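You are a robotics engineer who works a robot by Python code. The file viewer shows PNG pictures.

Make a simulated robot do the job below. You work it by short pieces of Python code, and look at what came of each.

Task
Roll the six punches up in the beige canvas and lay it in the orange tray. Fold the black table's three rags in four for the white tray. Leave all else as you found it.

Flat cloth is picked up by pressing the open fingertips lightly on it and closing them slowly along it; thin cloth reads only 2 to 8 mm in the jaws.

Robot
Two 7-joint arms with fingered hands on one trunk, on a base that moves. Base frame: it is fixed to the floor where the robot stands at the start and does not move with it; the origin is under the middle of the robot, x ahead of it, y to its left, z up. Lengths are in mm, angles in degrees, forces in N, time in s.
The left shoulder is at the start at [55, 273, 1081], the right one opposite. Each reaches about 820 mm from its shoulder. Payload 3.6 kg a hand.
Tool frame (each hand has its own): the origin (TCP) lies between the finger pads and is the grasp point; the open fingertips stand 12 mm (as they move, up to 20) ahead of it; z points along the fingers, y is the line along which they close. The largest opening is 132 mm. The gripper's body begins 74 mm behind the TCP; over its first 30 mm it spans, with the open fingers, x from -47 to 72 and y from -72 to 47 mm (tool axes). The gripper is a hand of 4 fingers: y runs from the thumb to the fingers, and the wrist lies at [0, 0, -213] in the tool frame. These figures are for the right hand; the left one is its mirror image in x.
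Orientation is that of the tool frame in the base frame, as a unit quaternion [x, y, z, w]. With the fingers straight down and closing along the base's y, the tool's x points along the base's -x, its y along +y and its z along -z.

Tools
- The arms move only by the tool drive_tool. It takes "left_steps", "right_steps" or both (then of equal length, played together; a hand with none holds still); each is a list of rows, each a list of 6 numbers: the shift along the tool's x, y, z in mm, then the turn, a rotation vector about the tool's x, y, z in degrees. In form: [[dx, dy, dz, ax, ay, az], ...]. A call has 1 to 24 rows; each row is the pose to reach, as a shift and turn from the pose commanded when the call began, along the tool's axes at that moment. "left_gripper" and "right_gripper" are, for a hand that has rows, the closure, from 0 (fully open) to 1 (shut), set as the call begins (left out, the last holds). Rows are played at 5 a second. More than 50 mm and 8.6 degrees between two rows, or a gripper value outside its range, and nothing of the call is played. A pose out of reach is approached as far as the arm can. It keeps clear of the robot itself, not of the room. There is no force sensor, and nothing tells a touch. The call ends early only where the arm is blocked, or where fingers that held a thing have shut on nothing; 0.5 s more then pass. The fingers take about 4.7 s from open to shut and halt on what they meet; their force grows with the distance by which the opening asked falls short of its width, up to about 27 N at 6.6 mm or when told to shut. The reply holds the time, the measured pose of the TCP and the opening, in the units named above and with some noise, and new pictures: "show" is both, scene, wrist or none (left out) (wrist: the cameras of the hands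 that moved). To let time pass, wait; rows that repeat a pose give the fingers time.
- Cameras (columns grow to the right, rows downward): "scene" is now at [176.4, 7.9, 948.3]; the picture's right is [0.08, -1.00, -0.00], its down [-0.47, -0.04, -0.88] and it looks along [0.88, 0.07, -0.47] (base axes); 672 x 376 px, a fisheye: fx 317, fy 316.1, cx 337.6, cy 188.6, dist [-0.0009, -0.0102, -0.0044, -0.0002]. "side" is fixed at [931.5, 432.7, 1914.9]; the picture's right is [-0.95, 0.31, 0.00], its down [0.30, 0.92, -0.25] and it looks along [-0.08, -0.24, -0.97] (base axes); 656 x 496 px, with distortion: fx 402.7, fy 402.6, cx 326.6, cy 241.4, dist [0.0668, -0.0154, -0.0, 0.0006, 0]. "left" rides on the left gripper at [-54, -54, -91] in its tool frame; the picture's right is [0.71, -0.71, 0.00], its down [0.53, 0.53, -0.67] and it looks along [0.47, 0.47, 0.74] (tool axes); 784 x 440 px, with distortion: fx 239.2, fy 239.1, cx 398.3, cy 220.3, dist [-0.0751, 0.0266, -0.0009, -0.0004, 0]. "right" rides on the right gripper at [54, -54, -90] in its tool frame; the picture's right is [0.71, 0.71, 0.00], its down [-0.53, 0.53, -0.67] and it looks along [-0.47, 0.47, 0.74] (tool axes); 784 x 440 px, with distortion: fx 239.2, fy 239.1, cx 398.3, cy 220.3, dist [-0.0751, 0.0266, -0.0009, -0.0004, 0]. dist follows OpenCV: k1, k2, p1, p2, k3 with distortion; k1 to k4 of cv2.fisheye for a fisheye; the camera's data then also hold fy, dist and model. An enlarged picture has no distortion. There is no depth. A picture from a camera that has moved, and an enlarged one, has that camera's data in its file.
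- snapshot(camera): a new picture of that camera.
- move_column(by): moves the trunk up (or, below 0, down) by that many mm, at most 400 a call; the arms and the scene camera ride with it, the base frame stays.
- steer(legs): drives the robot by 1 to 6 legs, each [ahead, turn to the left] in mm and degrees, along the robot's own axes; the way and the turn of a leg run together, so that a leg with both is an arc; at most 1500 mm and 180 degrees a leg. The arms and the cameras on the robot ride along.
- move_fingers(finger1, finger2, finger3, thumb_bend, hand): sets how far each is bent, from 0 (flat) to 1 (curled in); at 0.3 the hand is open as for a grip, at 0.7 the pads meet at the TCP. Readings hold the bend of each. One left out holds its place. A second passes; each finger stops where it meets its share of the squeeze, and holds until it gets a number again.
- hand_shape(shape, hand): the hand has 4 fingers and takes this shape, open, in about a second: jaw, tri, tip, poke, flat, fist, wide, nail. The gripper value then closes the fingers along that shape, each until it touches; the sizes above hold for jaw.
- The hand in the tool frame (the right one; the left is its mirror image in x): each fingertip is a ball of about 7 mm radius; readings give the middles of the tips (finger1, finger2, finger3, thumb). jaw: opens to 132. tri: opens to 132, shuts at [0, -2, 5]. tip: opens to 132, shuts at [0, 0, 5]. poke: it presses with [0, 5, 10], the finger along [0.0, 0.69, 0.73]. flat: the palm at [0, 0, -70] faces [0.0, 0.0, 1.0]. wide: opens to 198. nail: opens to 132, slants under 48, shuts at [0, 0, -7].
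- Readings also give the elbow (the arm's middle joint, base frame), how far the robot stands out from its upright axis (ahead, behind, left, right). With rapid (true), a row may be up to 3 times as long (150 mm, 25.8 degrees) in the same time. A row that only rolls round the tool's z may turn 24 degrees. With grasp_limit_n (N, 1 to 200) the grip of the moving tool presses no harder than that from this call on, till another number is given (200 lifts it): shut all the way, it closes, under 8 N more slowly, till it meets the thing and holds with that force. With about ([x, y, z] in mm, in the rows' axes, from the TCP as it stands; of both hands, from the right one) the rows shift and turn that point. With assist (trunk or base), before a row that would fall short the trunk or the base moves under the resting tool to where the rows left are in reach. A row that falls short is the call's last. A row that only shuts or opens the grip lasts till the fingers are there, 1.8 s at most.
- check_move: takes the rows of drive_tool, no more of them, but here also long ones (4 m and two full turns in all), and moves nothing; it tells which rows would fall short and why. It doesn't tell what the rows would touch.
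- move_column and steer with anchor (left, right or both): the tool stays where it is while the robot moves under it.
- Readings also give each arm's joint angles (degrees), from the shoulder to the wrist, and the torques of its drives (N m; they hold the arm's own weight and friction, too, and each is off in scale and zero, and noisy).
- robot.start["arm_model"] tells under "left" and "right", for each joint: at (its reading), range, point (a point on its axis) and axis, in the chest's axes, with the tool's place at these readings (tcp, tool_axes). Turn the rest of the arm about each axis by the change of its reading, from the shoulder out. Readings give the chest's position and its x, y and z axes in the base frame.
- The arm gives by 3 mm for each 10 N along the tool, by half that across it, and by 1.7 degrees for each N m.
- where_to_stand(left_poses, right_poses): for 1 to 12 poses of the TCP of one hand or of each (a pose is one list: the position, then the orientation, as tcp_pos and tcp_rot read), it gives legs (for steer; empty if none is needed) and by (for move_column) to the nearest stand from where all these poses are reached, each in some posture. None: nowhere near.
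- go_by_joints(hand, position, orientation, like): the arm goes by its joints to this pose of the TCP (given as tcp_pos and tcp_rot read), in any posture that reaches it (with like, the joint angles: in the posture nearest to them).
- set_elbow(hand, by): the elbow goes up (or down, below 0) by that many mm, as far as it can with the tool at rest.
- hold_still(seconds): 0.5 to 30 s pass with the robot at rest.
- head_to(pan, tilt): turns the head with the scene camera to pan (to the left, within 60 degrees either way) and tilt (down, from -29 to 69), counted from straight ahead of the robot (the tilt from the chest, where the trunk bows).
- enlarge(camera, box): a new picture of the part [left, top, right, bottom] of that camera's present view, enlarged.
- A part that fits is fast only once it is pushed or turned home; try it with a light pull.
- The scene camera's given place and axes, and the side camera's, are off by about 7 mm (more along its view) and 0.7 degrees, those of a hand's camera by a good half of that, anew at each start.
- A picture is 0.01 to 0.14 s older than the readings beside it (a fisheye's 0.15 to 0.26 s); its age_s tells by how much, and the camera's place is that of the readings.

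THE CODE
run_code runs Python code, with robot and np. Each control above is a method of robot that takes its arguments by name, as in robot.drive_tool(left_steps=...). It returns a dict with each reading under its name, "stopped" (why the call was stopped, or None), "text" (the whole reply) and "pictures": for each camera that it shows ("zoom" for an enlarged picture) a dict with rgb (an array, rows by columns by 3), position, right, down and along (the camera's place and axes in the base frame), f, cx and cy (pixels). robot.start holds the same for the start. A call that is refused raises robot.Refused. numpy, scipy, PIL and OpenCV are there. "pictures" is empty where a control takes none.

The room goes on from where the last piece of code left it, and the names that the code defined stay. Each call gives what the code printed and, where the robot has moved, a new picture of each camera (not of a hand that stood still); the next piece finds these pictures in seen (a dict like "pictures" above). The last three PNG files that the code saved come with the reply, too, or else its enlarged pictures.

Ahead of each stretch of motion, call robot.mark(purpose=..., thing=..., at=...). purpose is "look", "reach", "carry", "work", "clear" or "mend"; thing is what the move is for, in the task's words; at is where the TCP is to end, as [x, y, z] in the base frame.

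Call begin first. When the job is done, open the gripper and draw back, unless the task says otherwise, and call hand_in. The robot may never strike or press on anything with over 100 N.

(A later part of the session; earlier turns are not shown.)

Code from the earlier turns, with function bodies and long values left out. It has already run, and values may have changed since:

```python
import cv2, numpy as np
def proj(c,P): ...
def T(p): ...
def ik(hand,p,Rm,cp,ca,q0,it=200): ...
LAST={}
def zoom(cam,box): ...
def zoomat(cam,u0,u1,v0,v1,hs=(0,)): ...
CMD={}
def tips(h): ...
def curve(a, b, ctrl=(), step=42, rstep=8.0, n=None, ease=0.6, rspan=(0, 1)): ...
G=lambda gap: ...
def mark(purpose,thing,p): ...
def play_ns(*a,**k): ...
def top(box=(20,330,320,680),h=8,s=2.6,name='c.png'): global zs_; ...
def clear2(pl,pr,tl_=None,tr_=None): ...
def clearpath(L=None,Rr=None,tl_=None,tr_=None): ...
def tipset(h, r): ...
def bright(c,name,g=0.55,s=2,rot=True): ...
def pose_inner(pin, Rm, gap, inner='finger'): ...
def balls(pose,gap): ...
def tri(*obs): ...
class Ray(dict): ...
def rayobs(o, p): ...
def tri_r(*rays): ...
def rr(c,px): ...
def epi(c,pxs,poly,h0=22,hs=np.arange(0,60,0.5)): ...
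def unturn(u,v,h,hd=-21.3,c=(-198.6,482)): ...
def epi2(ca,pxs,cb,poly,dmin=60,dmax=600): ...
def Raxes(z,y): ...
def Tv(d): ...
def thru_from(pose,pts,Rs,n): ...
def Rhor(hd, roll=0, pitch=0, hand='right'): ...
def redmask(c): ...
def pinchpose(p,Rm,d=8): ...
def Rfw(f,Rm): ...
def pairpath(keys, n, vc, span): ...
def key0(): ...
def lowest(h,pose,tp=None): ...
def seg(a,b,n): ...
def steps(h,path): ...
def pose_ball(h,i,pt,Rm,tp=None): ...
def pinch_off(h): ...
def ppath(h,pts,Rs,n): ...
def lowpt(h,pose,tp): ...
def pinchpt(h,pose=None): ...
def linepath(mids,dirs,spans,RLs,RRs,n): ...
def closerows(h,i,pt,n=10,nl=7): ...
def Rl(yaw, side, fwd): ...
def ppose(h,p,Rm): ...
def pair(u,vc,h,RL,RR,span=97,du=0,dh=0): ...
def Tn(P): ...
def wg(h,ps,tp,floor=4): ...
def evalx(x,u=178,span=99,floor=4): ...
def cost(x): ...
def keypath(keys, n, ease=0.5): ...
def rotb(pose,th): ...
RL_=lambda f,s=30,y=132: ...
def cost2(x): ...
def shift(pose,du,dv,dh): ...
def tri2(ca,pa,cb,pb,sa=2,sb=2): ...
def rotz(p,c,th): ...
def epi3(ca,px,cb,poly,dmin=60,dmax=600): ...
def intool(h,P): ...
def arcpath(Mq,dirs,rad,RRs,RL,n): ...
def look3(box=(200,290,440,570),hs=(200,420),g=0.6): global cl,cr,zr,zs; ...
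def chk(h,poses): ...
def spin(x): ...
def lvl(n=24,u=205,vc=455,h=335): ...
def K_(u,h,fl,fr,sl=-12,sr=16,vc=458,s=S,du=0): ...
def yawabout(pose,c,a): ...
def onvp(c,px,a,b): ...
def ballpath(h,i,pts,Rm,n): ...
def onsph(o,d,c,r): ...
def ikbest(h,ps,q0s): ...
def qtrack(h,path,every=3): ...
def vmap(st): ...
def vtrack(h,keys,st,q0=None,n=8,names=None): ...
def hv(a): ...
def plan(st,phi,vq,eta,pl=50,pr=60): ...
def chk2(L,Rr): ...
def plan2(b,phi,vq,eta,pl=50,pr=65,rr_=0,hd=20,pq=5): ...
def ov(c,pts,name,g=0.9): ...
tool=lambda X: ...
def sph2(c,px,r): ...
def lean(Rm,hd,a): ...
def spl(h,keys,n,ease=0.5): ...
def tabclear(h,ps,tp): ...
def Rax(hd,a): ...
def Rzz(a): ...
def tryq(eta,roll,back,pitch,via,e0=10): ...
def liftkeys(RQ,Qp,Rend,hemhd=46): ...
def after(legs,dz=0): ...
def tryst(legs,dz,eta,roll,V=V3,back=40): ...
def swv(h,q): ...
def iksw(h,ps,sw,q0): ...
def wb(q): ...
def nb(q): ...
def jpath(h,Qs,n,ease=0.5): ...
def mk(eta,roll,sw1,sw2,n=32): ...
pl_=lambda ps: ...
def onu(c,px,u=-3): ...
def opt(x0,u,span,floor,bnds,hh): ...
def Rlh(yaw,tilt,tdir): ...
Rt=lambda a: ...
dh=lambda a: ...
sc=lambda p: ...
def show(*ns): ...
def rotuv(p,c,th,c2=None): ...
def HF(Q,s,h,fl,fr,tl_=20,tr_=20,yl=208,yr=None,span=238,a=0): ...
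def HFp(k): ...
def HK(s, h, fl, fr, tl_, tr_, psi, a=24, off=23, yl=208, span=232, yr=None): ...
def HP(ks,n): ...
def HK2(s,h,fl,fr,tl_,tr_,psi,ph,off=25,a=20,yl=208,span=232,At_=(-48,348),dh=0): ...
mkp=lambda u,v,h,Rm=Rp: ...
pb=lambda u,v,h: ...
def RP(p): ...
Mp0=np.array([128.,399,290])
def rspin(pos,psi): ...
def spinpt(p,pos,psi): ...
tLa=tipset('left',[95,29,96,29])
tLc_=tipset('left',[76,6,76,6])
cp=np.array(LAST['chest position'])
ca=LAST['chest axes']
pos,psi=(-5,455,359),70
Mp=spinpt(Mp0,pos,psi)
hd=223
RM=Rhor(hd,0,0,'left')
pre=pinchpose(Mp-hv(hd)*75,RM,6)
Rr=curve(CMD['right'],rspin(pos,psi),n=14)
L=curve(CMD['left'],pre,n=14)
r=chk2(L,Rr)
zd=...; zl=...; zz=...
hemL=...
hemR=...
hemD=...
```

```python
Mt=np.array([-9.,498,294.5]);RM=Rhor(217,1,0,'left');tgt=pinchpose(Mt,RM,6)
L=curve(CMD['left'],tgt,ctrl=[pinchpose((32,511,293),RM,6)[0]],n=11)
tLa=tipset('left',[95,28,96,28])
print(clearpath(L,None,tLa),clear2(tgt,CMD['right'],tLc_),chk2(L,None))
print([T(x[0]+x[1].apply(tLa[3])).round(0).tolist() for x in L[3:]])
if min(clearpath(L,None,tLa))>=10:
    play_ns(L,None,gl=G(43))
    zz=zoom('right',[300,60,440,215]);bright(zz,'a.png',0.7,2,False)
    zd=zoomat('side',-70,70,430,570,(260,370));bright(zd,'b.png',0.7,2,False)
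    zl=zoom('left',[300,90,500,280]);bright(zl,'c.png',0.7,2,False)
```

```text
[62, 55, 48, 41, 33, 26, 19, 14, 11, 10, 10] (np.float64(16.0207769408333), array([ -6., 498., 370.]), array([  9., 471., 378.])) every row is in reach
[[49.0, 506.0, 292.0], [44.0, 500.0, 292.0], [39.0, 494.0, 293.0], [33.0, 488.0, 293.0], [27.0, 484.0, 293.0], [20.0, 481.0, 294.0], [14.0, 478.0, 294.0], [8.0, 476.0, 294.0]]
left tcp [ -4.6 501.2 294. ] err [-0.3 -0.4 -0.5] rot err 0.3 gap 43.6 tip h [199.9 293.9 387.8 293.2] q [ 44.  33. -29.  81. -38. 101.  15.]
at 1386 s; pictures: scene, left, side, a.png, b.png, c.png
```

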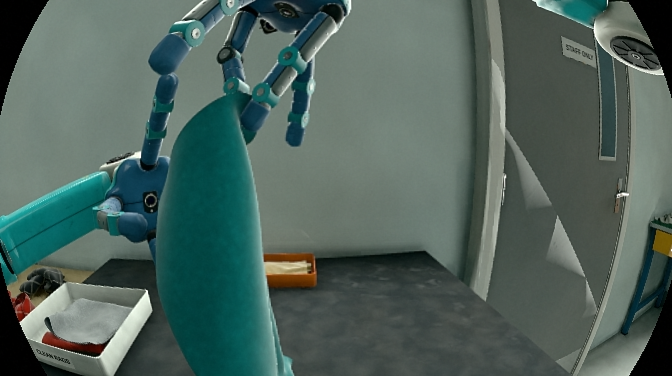

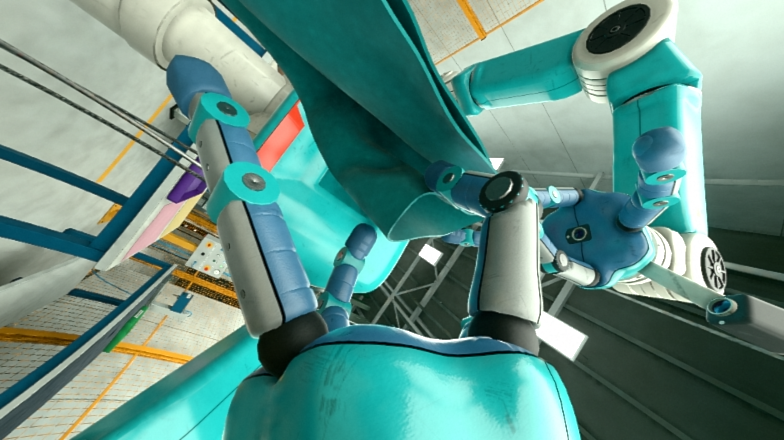

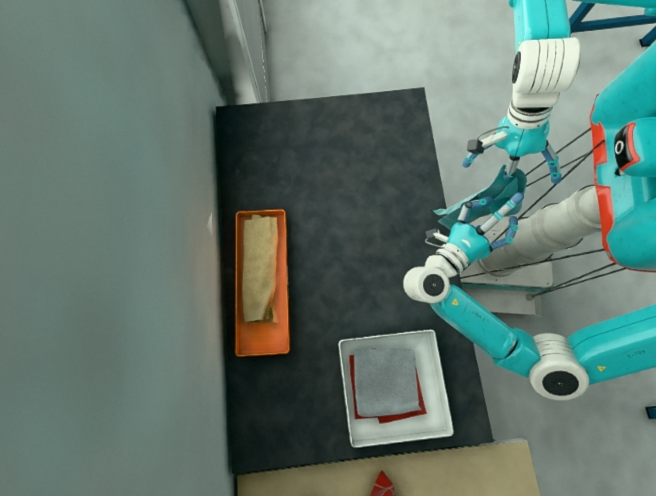

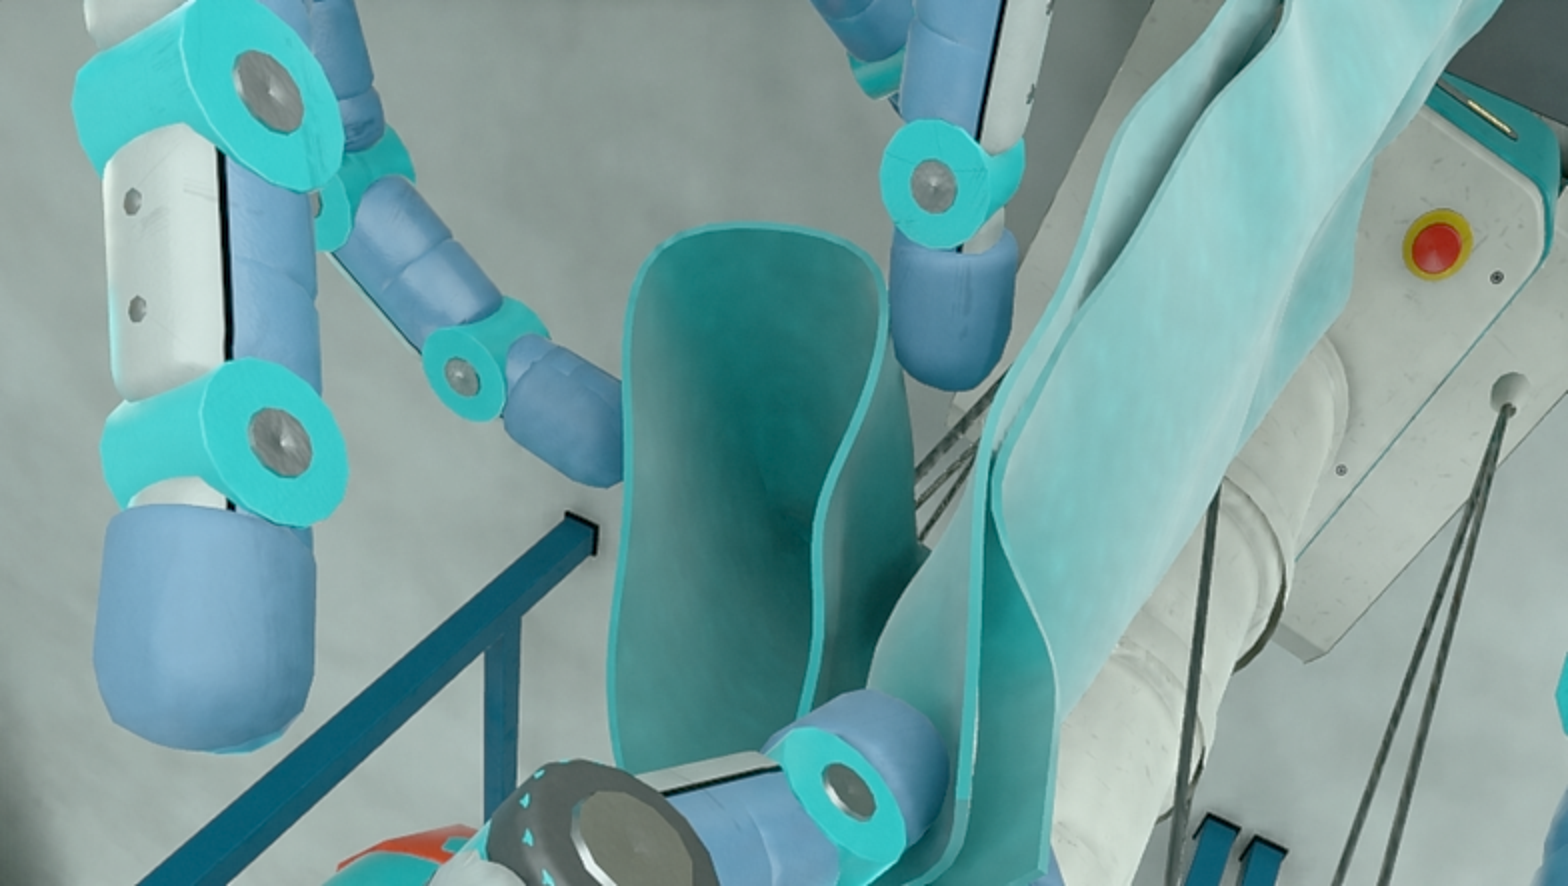

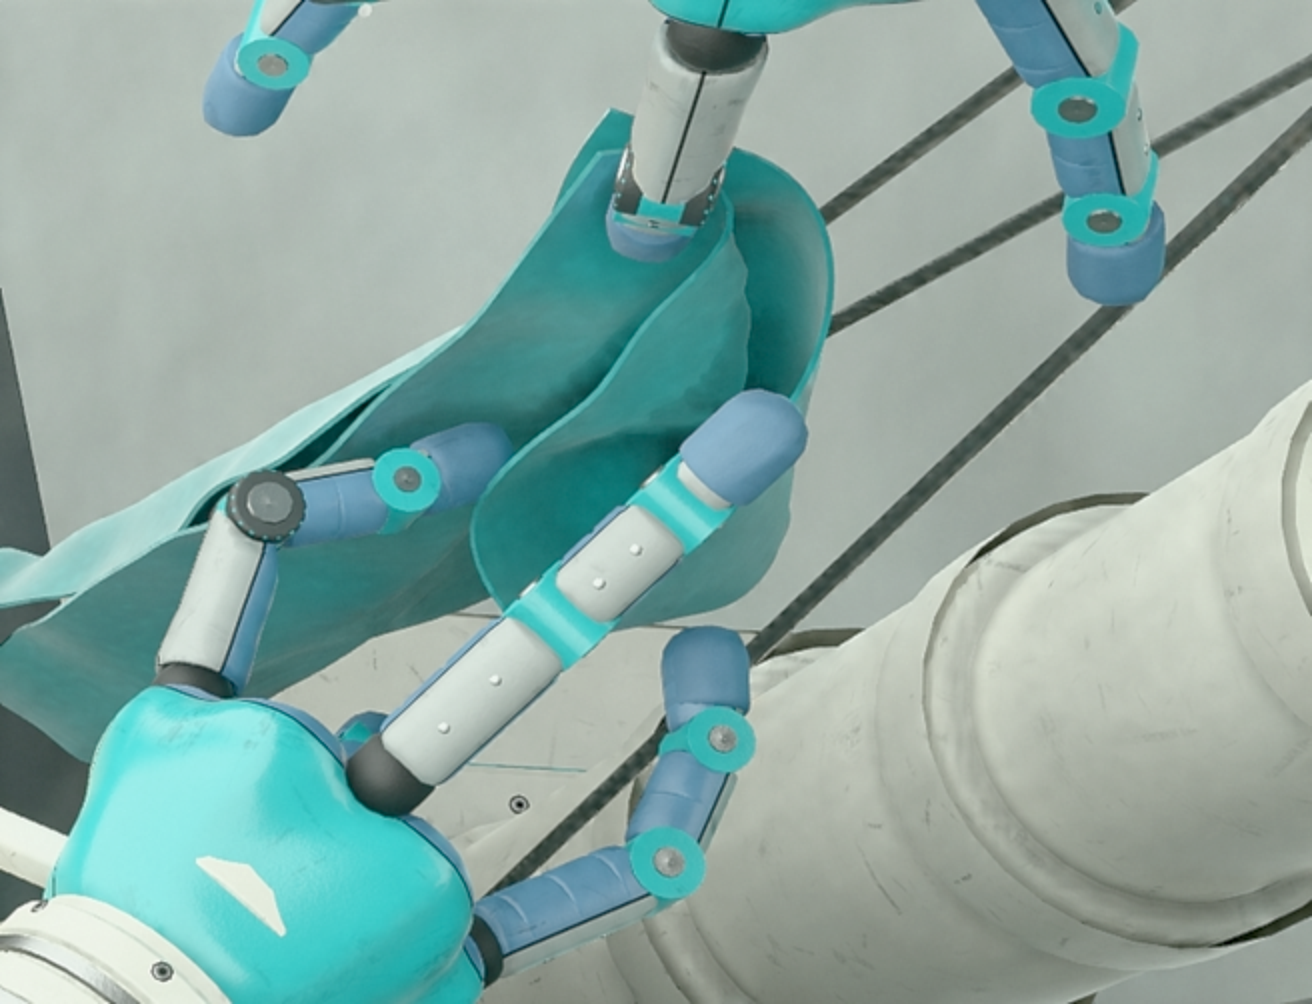

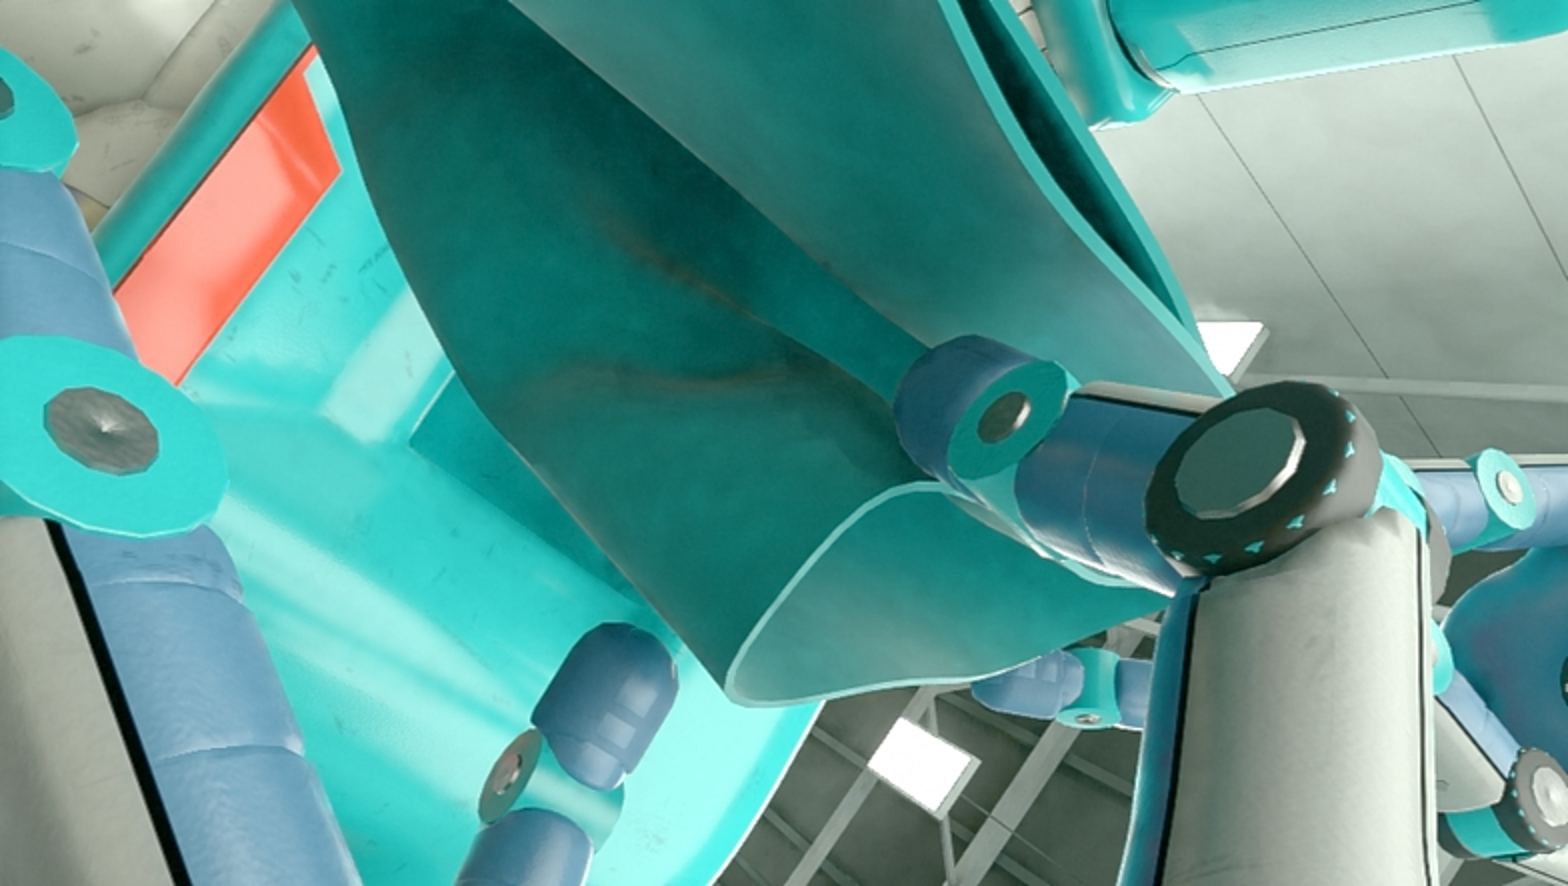

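```python
hemL=[(1050,650),(960,682),(860,692),(760,704),(730,690),(760,625),(820,545),(890,492),(940,487),(990,520),(1050,560),(1110,585)]
hemR=[(615,760),(612,680),(627,480),(626,330),(645,265),(700,230),(780,228),(850,248),(883,295),(872,380),(825,490),(817,620),(805,710)]
hemD=[(830,280),(810,380),(640,560),(560,625),(520,620),(485,580),(472,520),(505,460),(545,425),(600,380),(660,295),(725,225)]
print('L on R');epi2(zl,sc(hemL[:5]),zz,sc(hemR[:6]),70,200);epi2(zl,sc(hemL[5:7]),zz,sc(hemR[4:9]),70,200);epi2(zl,sc(hemL[7:]),zz,sc(hemR[7:]),70,200)
print('L on D');epi2(zl,sc(hemL[5:]),zd,sc(hemD[4:]),70,200)
print(T(tips('left')).round(1),(2*proj(zz,tips('left'))).round(0),(2*proj(zl,tips('left'))).round(0))
```

```text
L on R
[525.0, 325.0] 55.2 [-24.  480.6 350.4]
[480.0, 341.0] 15.5 [-32.1 492.1 345.9]
[430.0, 346.0] 0.1 [-36.8 502.6 334.4]
[380.0, 352.0] 0.1 [-27.6 513.  315.2]
[365.0, 345.0] 0.1 [-33.8 513.8 313.5]
[380.0, 312.5] 0.8 [  8.  506.4 288.6]
[410.0, 272.5] 0.4 [  7.8 496.3 289.1]
[445.0, 246.0] 18.3 [ -0.1 485.3 296.8]
[470.0, 243.5] 28.9 [  2.9 481.9 300. ]
[495.0, 260.0] 24.1 [  5.7 481.6 306. ]
[525.0, 280.0] 17.6 [  9.4 481.3 313.2]
[555.0, 292.5] 17.4 [ 12.7 479.7 319.6]
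L on D
[380.0, 312.5] 0.3 [  9.8 506.5 287.6]
[410.0, 272.5] 0.2 [ 12.6 497.1 286.4]
[445.0, 246.0] 0.4 [ 13.8 489.  288.7]
[470.0, 243.5] 0.0 [ 12.3 484.7 294.1]
[495.0, 260.0] 0.1 [ 13.2 484.  300.7]
[525.0, 280.0] 0.3 [ 14.3 482.9 309.3]
[555.0, 292.5] 0.1 [  5.6 477.1 326.1]
[[  0.  506.6 199.9]
 [-25.1 520.5 293.9]
 [  1.8 504.2 387.8]
 [  8.8 476.  293.2]] [[ 999.  119.]
 [ 653.  436.]
 [ 292.  716.]
 [1003.  342.]] [[-222.  -95.]
 [ 617.  676.]
 [1220.  954.]
 [ 963.  410.]]
at 1386 s; pictures: none, as the robot has not moved
```

```python
RM=Rhor(208,0,0,'left');a=pinchpose((-14,495,293.5),RM,6);b=pinchpose((-16,500,293.5),RM,6)
L1=seg(CMD['left'],a,4);L2=seg(a,b,7)+[b]*3
print(clearpath(L1,None,tLa),clear2(b,CMD['right'],tLc_)[0],chk2(L1+[b],None),T(a[0]+a[1].apply(tLa)).round(0))
if min(clearpath(L1,None,tLa))>=8:
    play_ns(L1,None,quiet=True);play_ns(L2,None,gl=1);print(LAST['left_fingertips'],pinchpt('left'))
    zz=zoom('right',[300,60,440,215]);bright(zz,'a.png',0.7,2,False)
    zd=zoomat('side',-70,70,430,570,(260,370));bright(zd,'b.png',0.7,2,False)
    zl=zoom('left',[310,130,490,290]);bright(zl,'c.png',0.7,2,False)
```

```text
[10, 11, 11, 11] 22.1172280291122 every row is in reach [[ -1. 502. 198.]
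 [-27. 520. 294.]
 [ -1. 502. 390.]
 [ -1. 470. 294.]]
left tcp [-10.8 502.6 293.8] err [-0.1 -0.2  0.3] rot err 0.3 gap 0.0 tip h [215.8 293.6 369.1 294.3] q [ 48.  31. -34.  75. -36. 108.  12.]
[[-78.0, 0.4, 3.1], [-0.2, 4.2, 9.7], [75.3, -0.5, 3.6], [0.5, -6.9, 6.8]] [-17.4 497.8 293.7]
at 1392 s; pictures: scene, left, side, a.png, b.png, c.png
```

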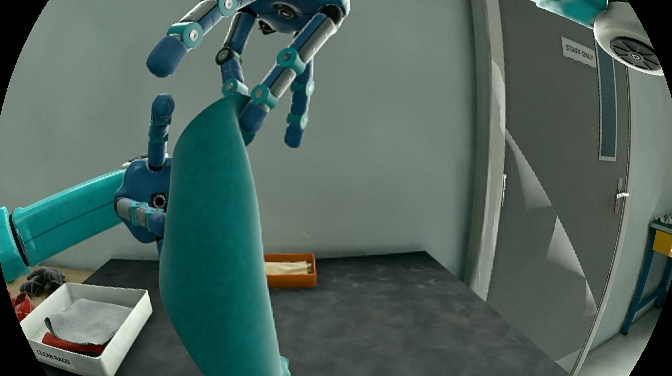

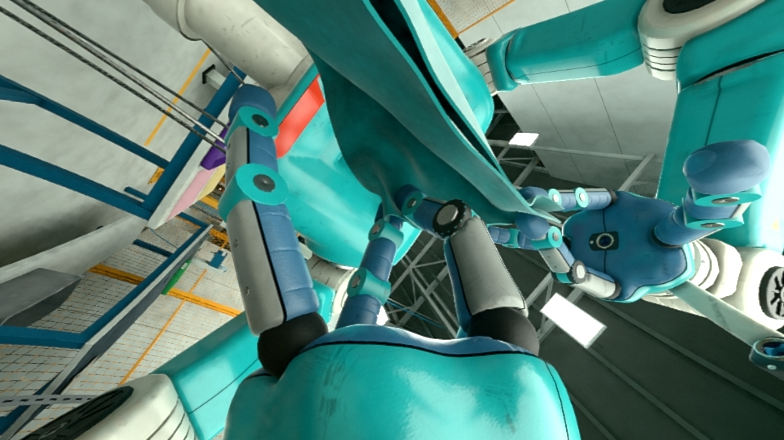

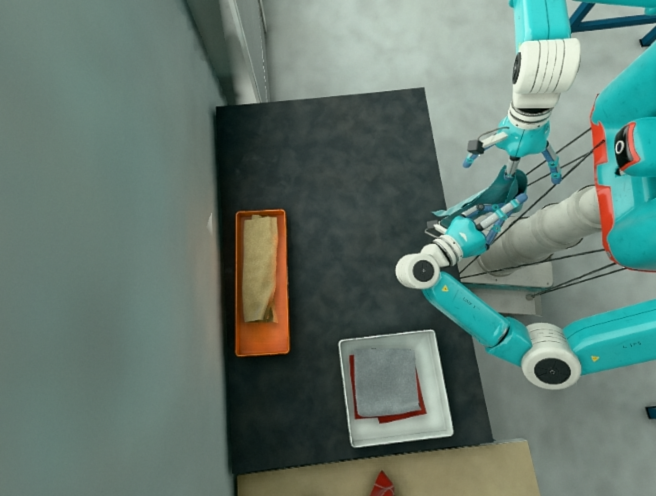

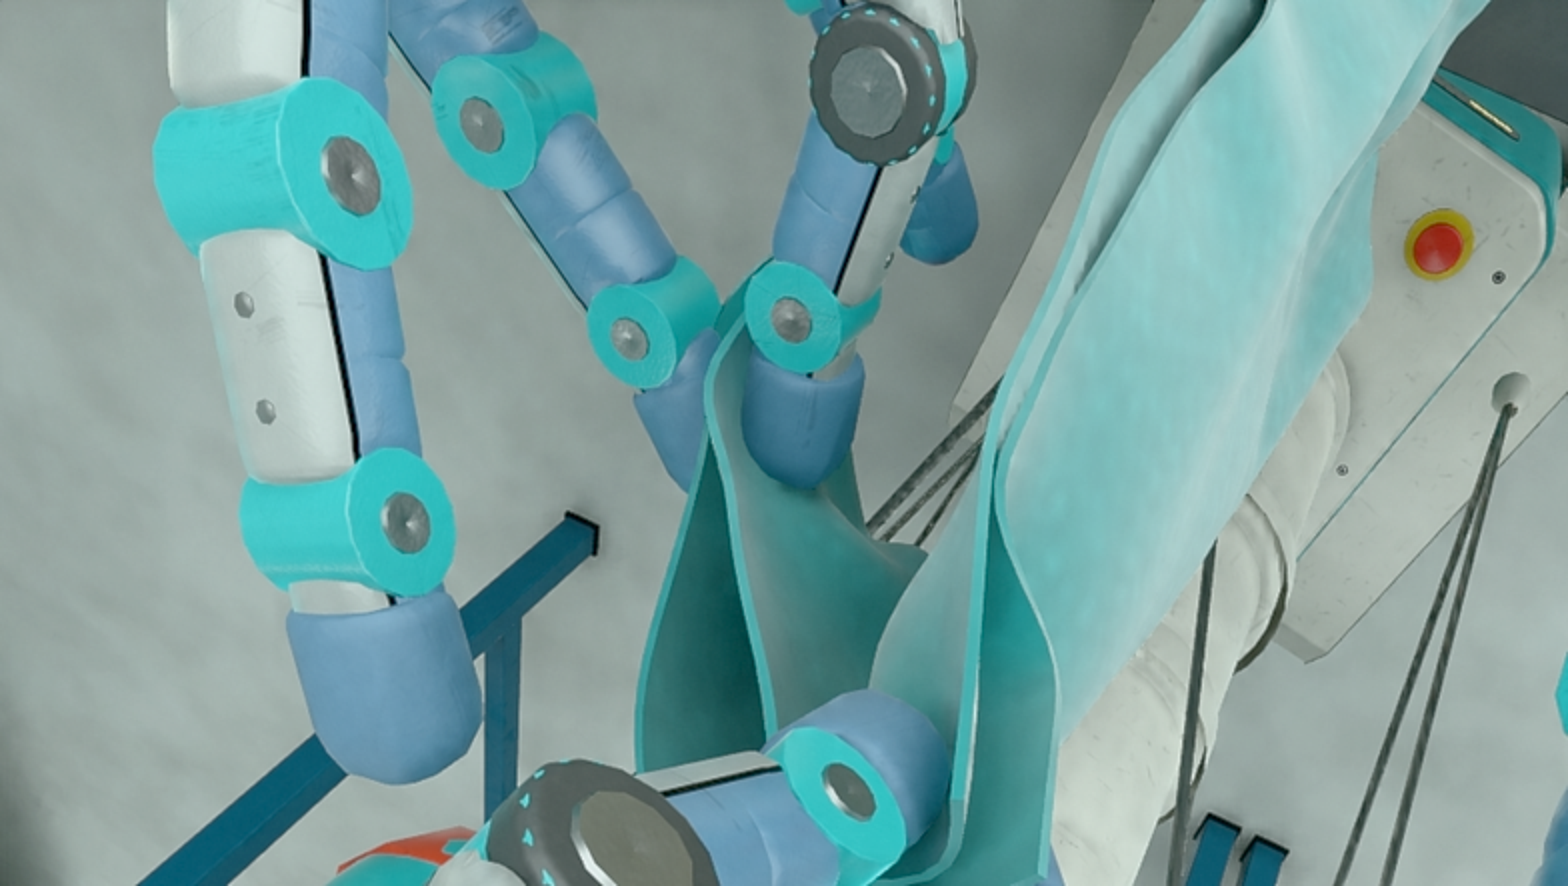

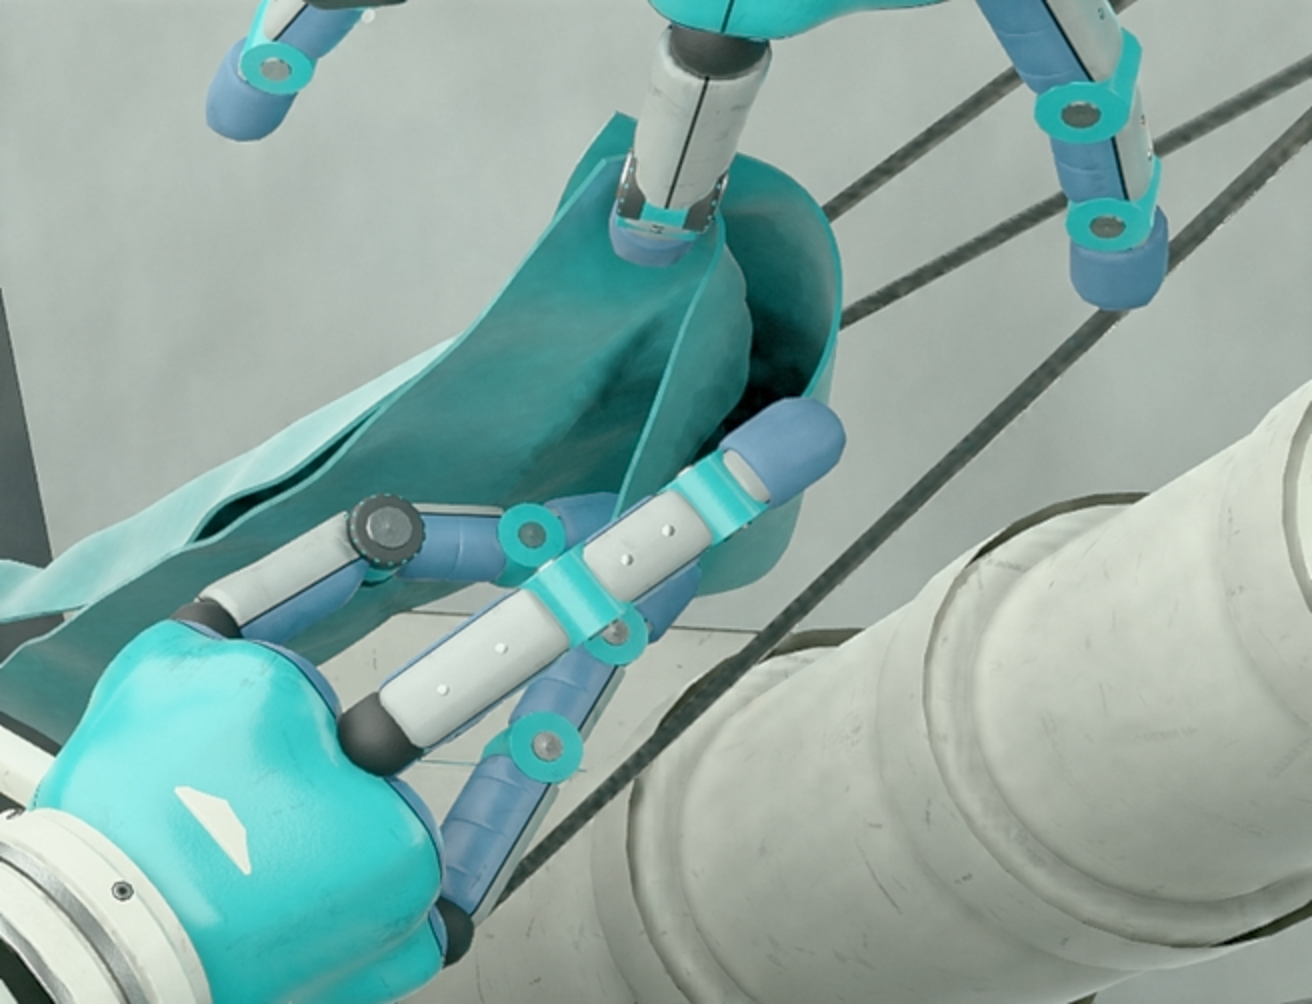

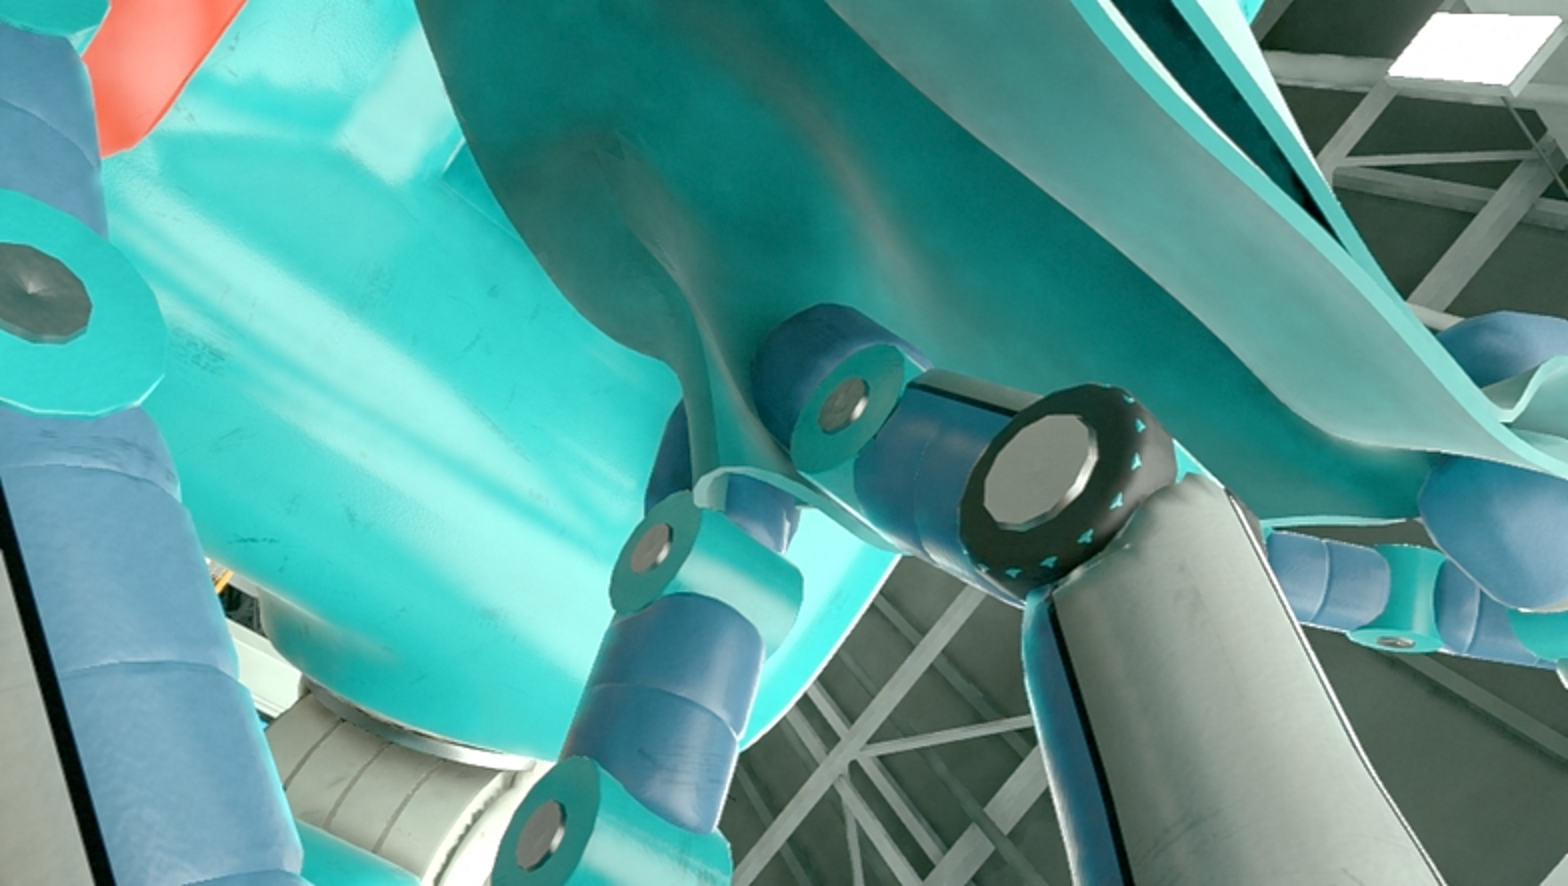

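```python
tLc=LAST['left_fingertips'];tRc=LAST['right_fingertips']
tLo=tipset('left',[93,23,96,23]);tRo=tipset('right',[93,23,96,23])
for sgn in (1,-1):
  for tw in (12,18,24,30):
    out=[]
    for sl,sr in ((12,12),(16,16),(20,17),(26,18),(30,22)):
        e=evalx((90+sgn*tw,90+sgn*tw,sl,sr,10,8,822,84),277,96,38);out.append(np.round(e).astype(int).tolist())
    print(sgn*tw,out)
for yl,yr in ((125,90),(135,90),(55,90),(45,90),(90,125),(90,55),(125,100),(55,80),(60,70),(120,110)):
    print(yl,yr,[np.round(evalx((yl,yr,sl,sr,10,8,822,84),277,96,38)).astype(int).tolist() for sl,sr in ((16,16),(20,17),(26,18),(30,22))])
```

```text
12 [[2, 12, 20], [4, 7, 16], [4, 2, 14], [6, -4, 13], [7, -3, 9]]
18 [[-1, 11, 20], [3, 6, 16], [5, 1, 15], [8, -2, 13], [15, -2, 9]]
24 [[-11, 11, 21], [-6, 6, 16], [-4, 3, 15], [0, -2, 14], [7, -5, 9]]
30 [[-14, 11, 21], [-11, 8, 17], [-8, 5, 16], [-3, -4, 15], [4, -8, 10]]
-12 [[5, 17, 17], [9, 12, 12], [10, 7, 11], [11, 0, 10], [13, -2, 6]]
-18 [[-5, 19, 15], [-1, 14, 11], [2, 9, 9], [5, 3, 8], [11, 0, 4]]
-24 [[-14, 21, 13], [-10, 16, 9], [-6, 12, 8], [-2, 6, 6], [5, 3, 2]]
-30 [[-10, 24, 11], [-8, 19, 7], [-5, 15, 6], [-1, 10, 5], [5, 6, 0]]
125 90 [[10, 10, 15], [11, 5, 13], [13, -3, 12], [17, -7, 8]]
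135 90 [[6, 12, 15], [7, 8, 13], [8, 4, 12], [12, 2, 8]]
55 90 [[9, 21, 15], [10, 17, 13], [12, 11, 12], [16, 6, 8]]
45 90 [[5, 24, 15], [6, 21, 13], [8, 15, 12], [11, 11, 8]]
90 125 [[12, 9, 18], [13, 4, 17], [12, -4, 16], [12, -4, 12]]
90 55 [[9, 9, 6], [12, 4, 5], [16, -4, 4], [18, -4, 0]]
125 100 [[2, 10, 15], [4, 5, 14], [6, -3, 13], [10, -7, 9]]
55 80 [[1, 21, 13], [3, 17, 12], [3, 11, 11], [6, 6, 7]]
60 70 [[-9, 19, 10], [-9, 15, 9], [-6, 10, 8], [0, 6, 4]]
120 110 [[-6, 8, 16], [-5, 5, 15], [-3, -4, 14], [3, -8, 9]]
at 1392 s; pictures: none, as the robot has not moved
```

```python
from scipy.optimize import minimize
def opt(x0,bnds,hh=84,u=277,span=96,floor=38,w=0.06):
    def f(x):
        e=evalx(list(x)+[822,hh],u,span,floor);return -min(e[0],e[1]+3,e[2]+3)-0.02*sum(np.minimum(e,25))+w*(abs(x[0]-90)+abs(x[1]-90))
    r=minimize(f,x0,method='Powell',bounds=bnds,options=dict(maxfev=700,xtol=0.5,ftol=0.005))
    x=r.x;a,b=pair(u,822,hh,Rl(x[0],-x[2],x[4]),Rl(x[1],x[3],x[5]),span)
    return r.x.round(0),np.round(evalx(list(r.x)+[822,hh],u,span,floor),1),'closed %.0f'%clear2(a,b,tLc,tRc)[0]
for yl0,yr0 in ((78,78),(55,90),(55,100),(125,85),(90,120),(90,60),(75,90)):
    print(opt([yl0,yr0,20,17,10,8],[(yl0-15,yl0+15),(yr0-15,yr0+15),(12,35),(10,30),(-10,25),(-10,25)]))
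```

```text
(array([78., 79., 19., 20., 12.,  7.]), array([11.6,  8.7,  8.4]), 'closed 12')
(array([62., 91., 23., 19., 11.,  8.]), array([14.7, 12. , 11.7]), 'closed 15')
(array([45., 99., 26., 17., 10.,  9.]), array([17.3, 14.5, 14.5]), 'closed 17')
(array([138.,  85.,  20.,  17.,  10.,   2.]), array([13.7, 10.9, 12.6]), 'closed 14')
(array([ 86., 110.,  14.,  26.,   8.,  25.]), array([14.8, 12. , 12.2]), 'closed 15')
(array([82., 75., 20., 18., 14., 11.]), array([10.2,  7.2,  8.8]), 'closed 11')
(array([61., 90., 25., 18., 11., 11.]), array([14.2, 11.3, 12.2]), 'closed 14')
at 1392 s; pictures: none, as the robot has not moved
```

```python
top((80,360,690,970),30,3,'a.png')
zs=zoomat('scene',110,330,720,940,(0,70));bright(zs,'b.png',0.7,2,False)
def opt(x0,bnds,hh=86,u=277,span=96,floor=38,w=0.05,vc=820):
    def f(x):
        e=evalx(list(x)+[vc,hh],u,span,floor);return -min(e[0],e[1]+3,e[2]+3)-0.02*sum(np.minimum(e,25))+w*(abs(x[0]-90)+abs(x[1]-90))
    r=minimize(f,x0,method='Powell',bounds=bnds,options=dict(maxfev=700,xtol=0.5,ftol=0.005))
    x=r.x;a,b=pair(u,vc,hh,Rl(x[0],-x[2],x[4]),Rl(x[1],x[3],x[5]),span)
    return r.x.round(0),np.round(evalx(list(r.x)+[vc,hh],u,span,floor),1),'closed %.0f'%clear2(a,b,tLc,tRc)[0]
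for yl0,yr0 in ((90,120),(90,135),(100,102),(125,88),(135,80)):
    print(opt([yl0,yr0,20,20,-5,-3],[(yl0-10,yl0+10),(yr0-12,yr0+12),(17,35),(12,30),(-15,3),(-15,5)]))
print({k:v for k,v in LAST.items() if 'stand' in k or 'ahead' in k})
```

```text
(array([ 98., 108.,  19.,  21.,  -8.,  -6.]), array([11.7,  8.8,  9. ]), 'closed 12')
(array([ 90., 124.,  18.,  19.,  -3.,   3.]), array([11.2,  8.2, 12.7]), 'closed 11')
(array([105., 102.,  20.,  20.,  -5.,  -3.]), array([11.9,  8.8, 11.4]), 'closed 12')
(array([124.,  88.,  26.,  20.,  -5.,  -5.]), array([15.9, 13. , 12.8]), 'closed 16')
(array([144.,  79.,  35.,  18.,  -3., -10.]), array([19.4, 19.3, 16.4]), 'closed 19')
{'stands out': [590.0, 260.0, 470.0, 350.0]}
at 1392 s; pictures: a.png, b.png
```

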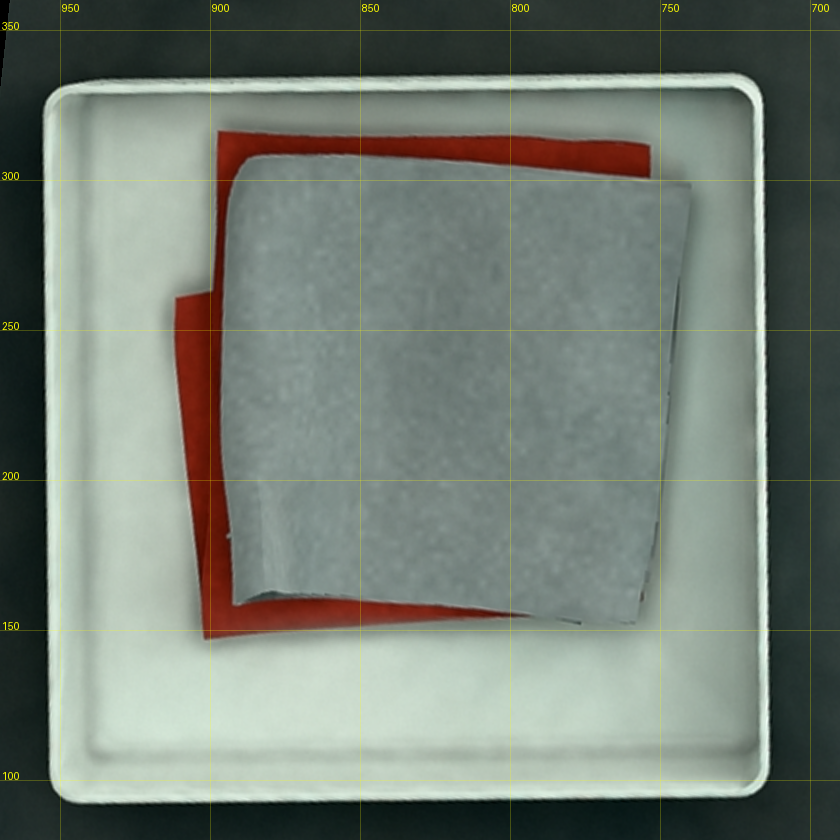

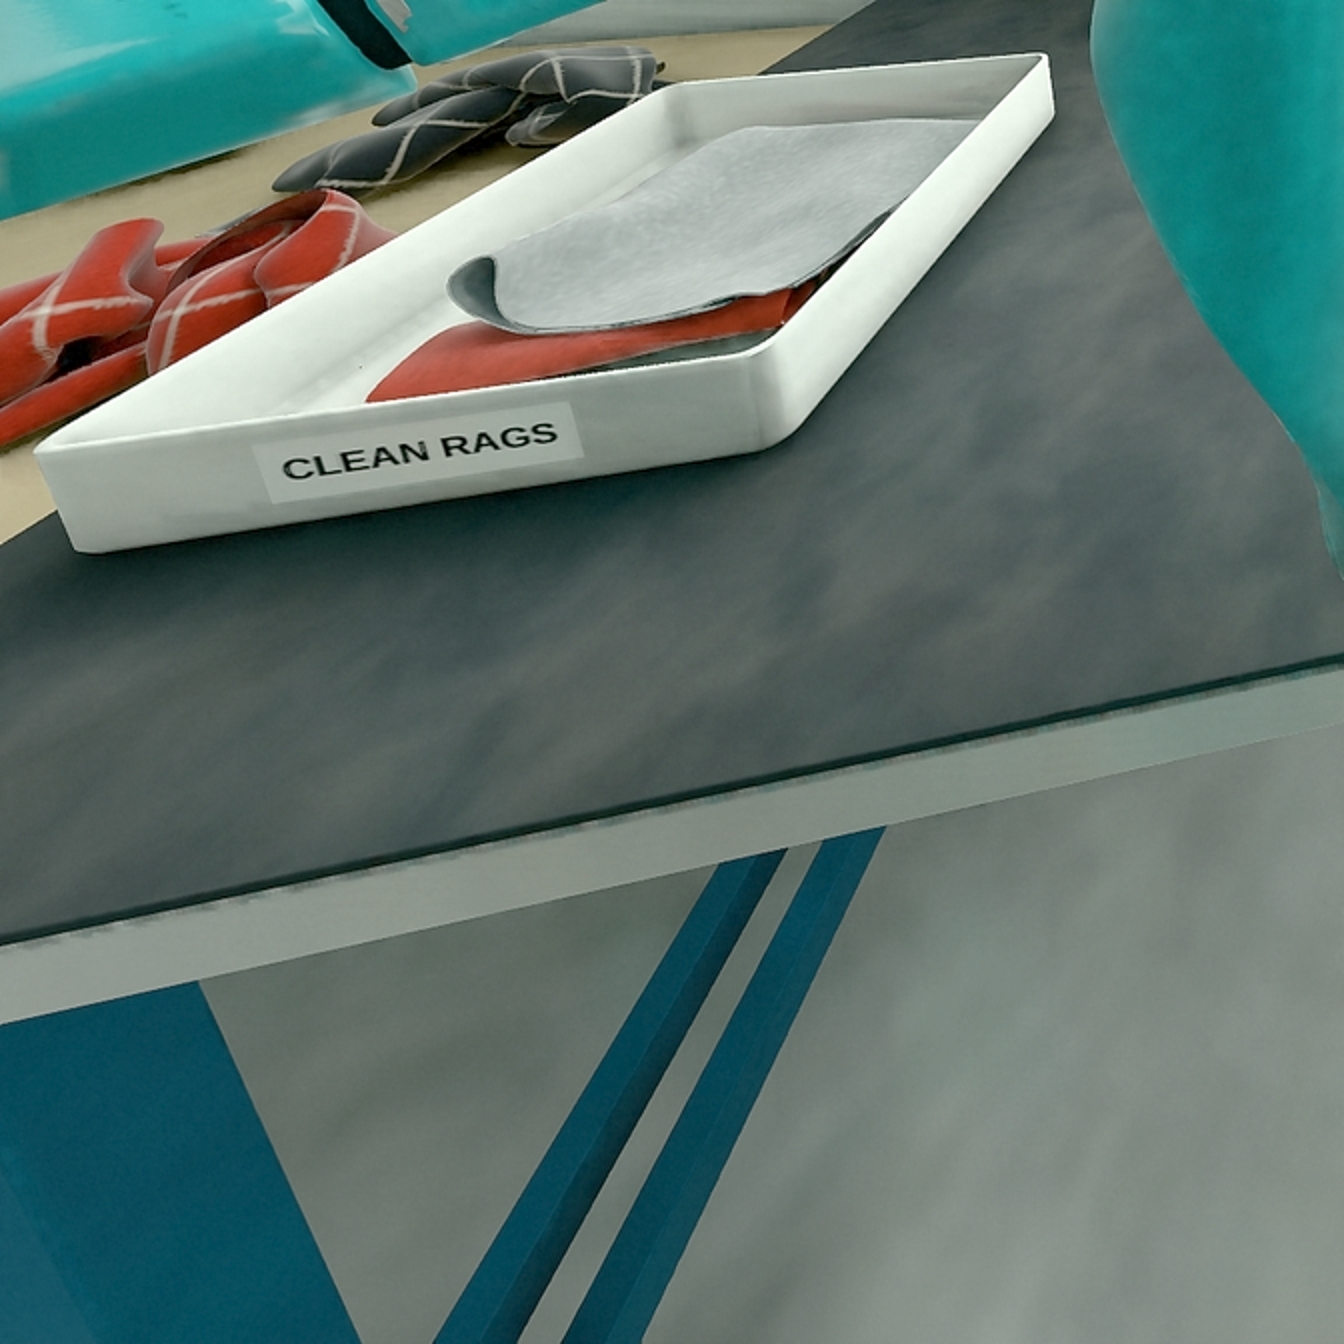

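```python
for px in [(200,985),(360,1340),(720,865),(440,1340),(885,828),(640,1340)]:
    print(px,[onu(zs,px,u).round(0).tolist() for u in (20,60,300,560)])
RLt=Rl(110,-22,-3);RRt=Rl(98,20,-2)
print(np.round(evalx((110,98,22,20,-3,-2,820,86),277,96,38)))
DK=[(280,815,352),(322,820,326),(305,820,300),(265,820,284),(215,820,258),(170,820,222),(140,820,186),(150,820,162),(190,820,150),(235,820,124),(262,820,98),(280,820,86)]
for legs,dz in [([[205,38]],0),([[205,38]],-40),([[60,42],[150,-8]],0),([[60,45],[170,-18]],0),([[50,45],[190,-22]],0)]:
    st=after(legs,dz);f,g,gi=vmap(st)
    ps=[pair(u,vc,h,RLt,RRt,96) for u,vc,h in DK]
    print(legs,dz,np.round(st),chk2([f(x[0]) for x in ps],[f(x[1]) for x in ps])[:330])
```

```text
(200, 985) [[20.0, 820.0, -72.0], [60.0, 890.0, -145.0], [300.0, 1308.0, -582.0], [560.0, 1761.0, -1056.0]]
(360, 1340) [[20.0, 821.0, -254.0], [60.0, 891.0, -358.0], [300.0, 1310.0, -986.0], [560.0, 1764.0, -1665.0]]
(720, 865) [[20.0, 680.0, -71.0], [60.0, 726.0, -144.0], [300.0, 998.0, -580.0], [560.0, 1292.0, -1053.0]]
(440, 1340) [[20.0, 800.0, -266.0], [60.0, 867.0, -373.0], [300.0, 1264.0, -1013.0], [560.0, 1695.0, -1706.0]]
(885, 828) [[20.0, 630.0, -71.0], [60.0, 667.0, -144.0], [300.0, 886.0, -580.0], [560.0, 1124.0, -1053.0]]
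(640, 1340) [[20.0, 745.0, -299.0], [60.0, 802.0, -412.0], [300.0, 1142.0, -1087.0], [560.0, 1510.0, -1818.0]]
[13.  8. 12.]
[[205, 38]] 0 [-192.  480.   28.    0.] left hand would fall short: row 1, 2, 3, 11, 12 (row 1: the arm is stretched; short by 26.0 mm and 8.0 degrees; the last pose is in reach with the trunk moved by -150.0 mm; with assist the robot looks for a place from which the rows are in reach)
[[205, 38]] -40 [-192.  480.   28.  -40.] left hand would fall short: row 1, 2, 3, 12 (row 1: joint 6 at its end (1 is at the shoulder); short by 38.0 mm and 11.0 degrees; the last pose is in reach with the trunk moved by -100.0 mm; with assist the robot looks for a place from which the rows are in re
[[60, 42], [150, -8]] 0 [-201.  530.   24.    0.] left hand would fall short: row 2, 3 (row 2: the arm is stretched; short by 38.0 mm and 0.0 degrees; another posture of the arm reaches the last pose; with assist the robot looks for a place from which the rows are in reach)
[[60, 45], [170, -18]] 0 [-182.  535.   17.    0.] every row is in reach
[[50, 45], [190, -22]] 0 [-171.  536.   13.    0.] every row is in reach
at 1392 s; pictures: scene, side
```

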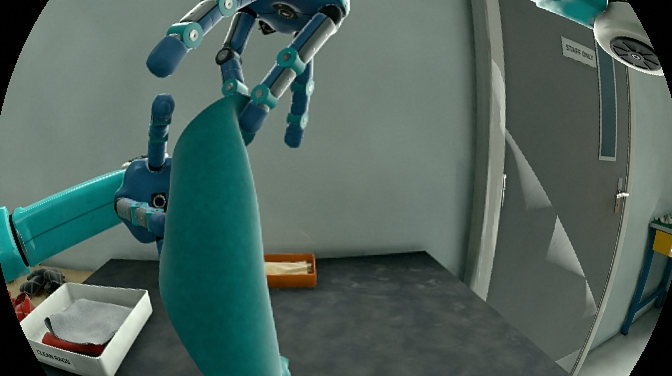

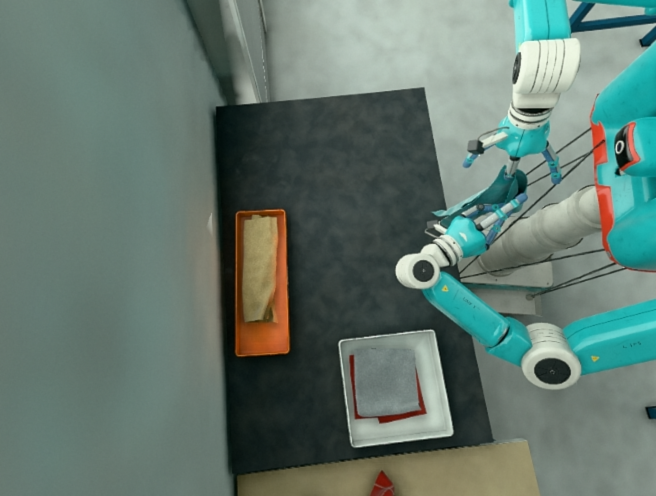

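```python
zb=zoom('side',[420,170,656,350]);bright(zb,'a.png',0.8,2,False)
import re,linecache
txt=[]
for n in range(1,700):
    try: s=''.join(linecache.getlines('code%d'%n))
    except Exception: s=''
    for l in s.split('\n'):
        if 'robot.steer' in l: txt.append((n,l[:170]))
for t in txt: print(t)
```

```text
(9, 'q=upd(robot.steer(legs=[[0,float(a1-h)],[float(np.linalg.norm(d)),0],[0,float(TH-35-a1)]]))')
(33, '    q=upd(robot.steer(legs=[[0,float(w(a-h0))],[float((-L if back else L)*scale),0],[0,float(w(hd-a))]]));sync();print(stand());return q')
(62, "q=upd(robot.steer(legs=[[70,0]]));sync();print(stand());report(['left','right'])")
(258, "q=robot.steer(legs=[[0,-21]]); upd(q); sync('left','right')")
(281, "upd(robot.steer(legs=[[0,21.0]])); sync('left','right'); print(stand())")
(366, "q=upd(robot.steer(legs=[[0,20]])); sync('left','right'); print(stand())")
(558, "q=upd(robot.steer(legs=[[-210,0]]));sync('left','right');print(stand());report(['left','right']);print(pinchpt('left'))")
(595, "upd(robot.move_column(by=40));upd(robot.steer(legs=[[225,8]]));sync('left','right');print(stand());report(['left','right']);print(pinchpt('left'),pinchpt('right'))")
(658, "upd(robot.steer(legs=[[-205,-38]]));sync('left','right');print(stand(),pinchpt('left'),pinchpt('right'))")
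at 1392 s; pictures: a.png
```

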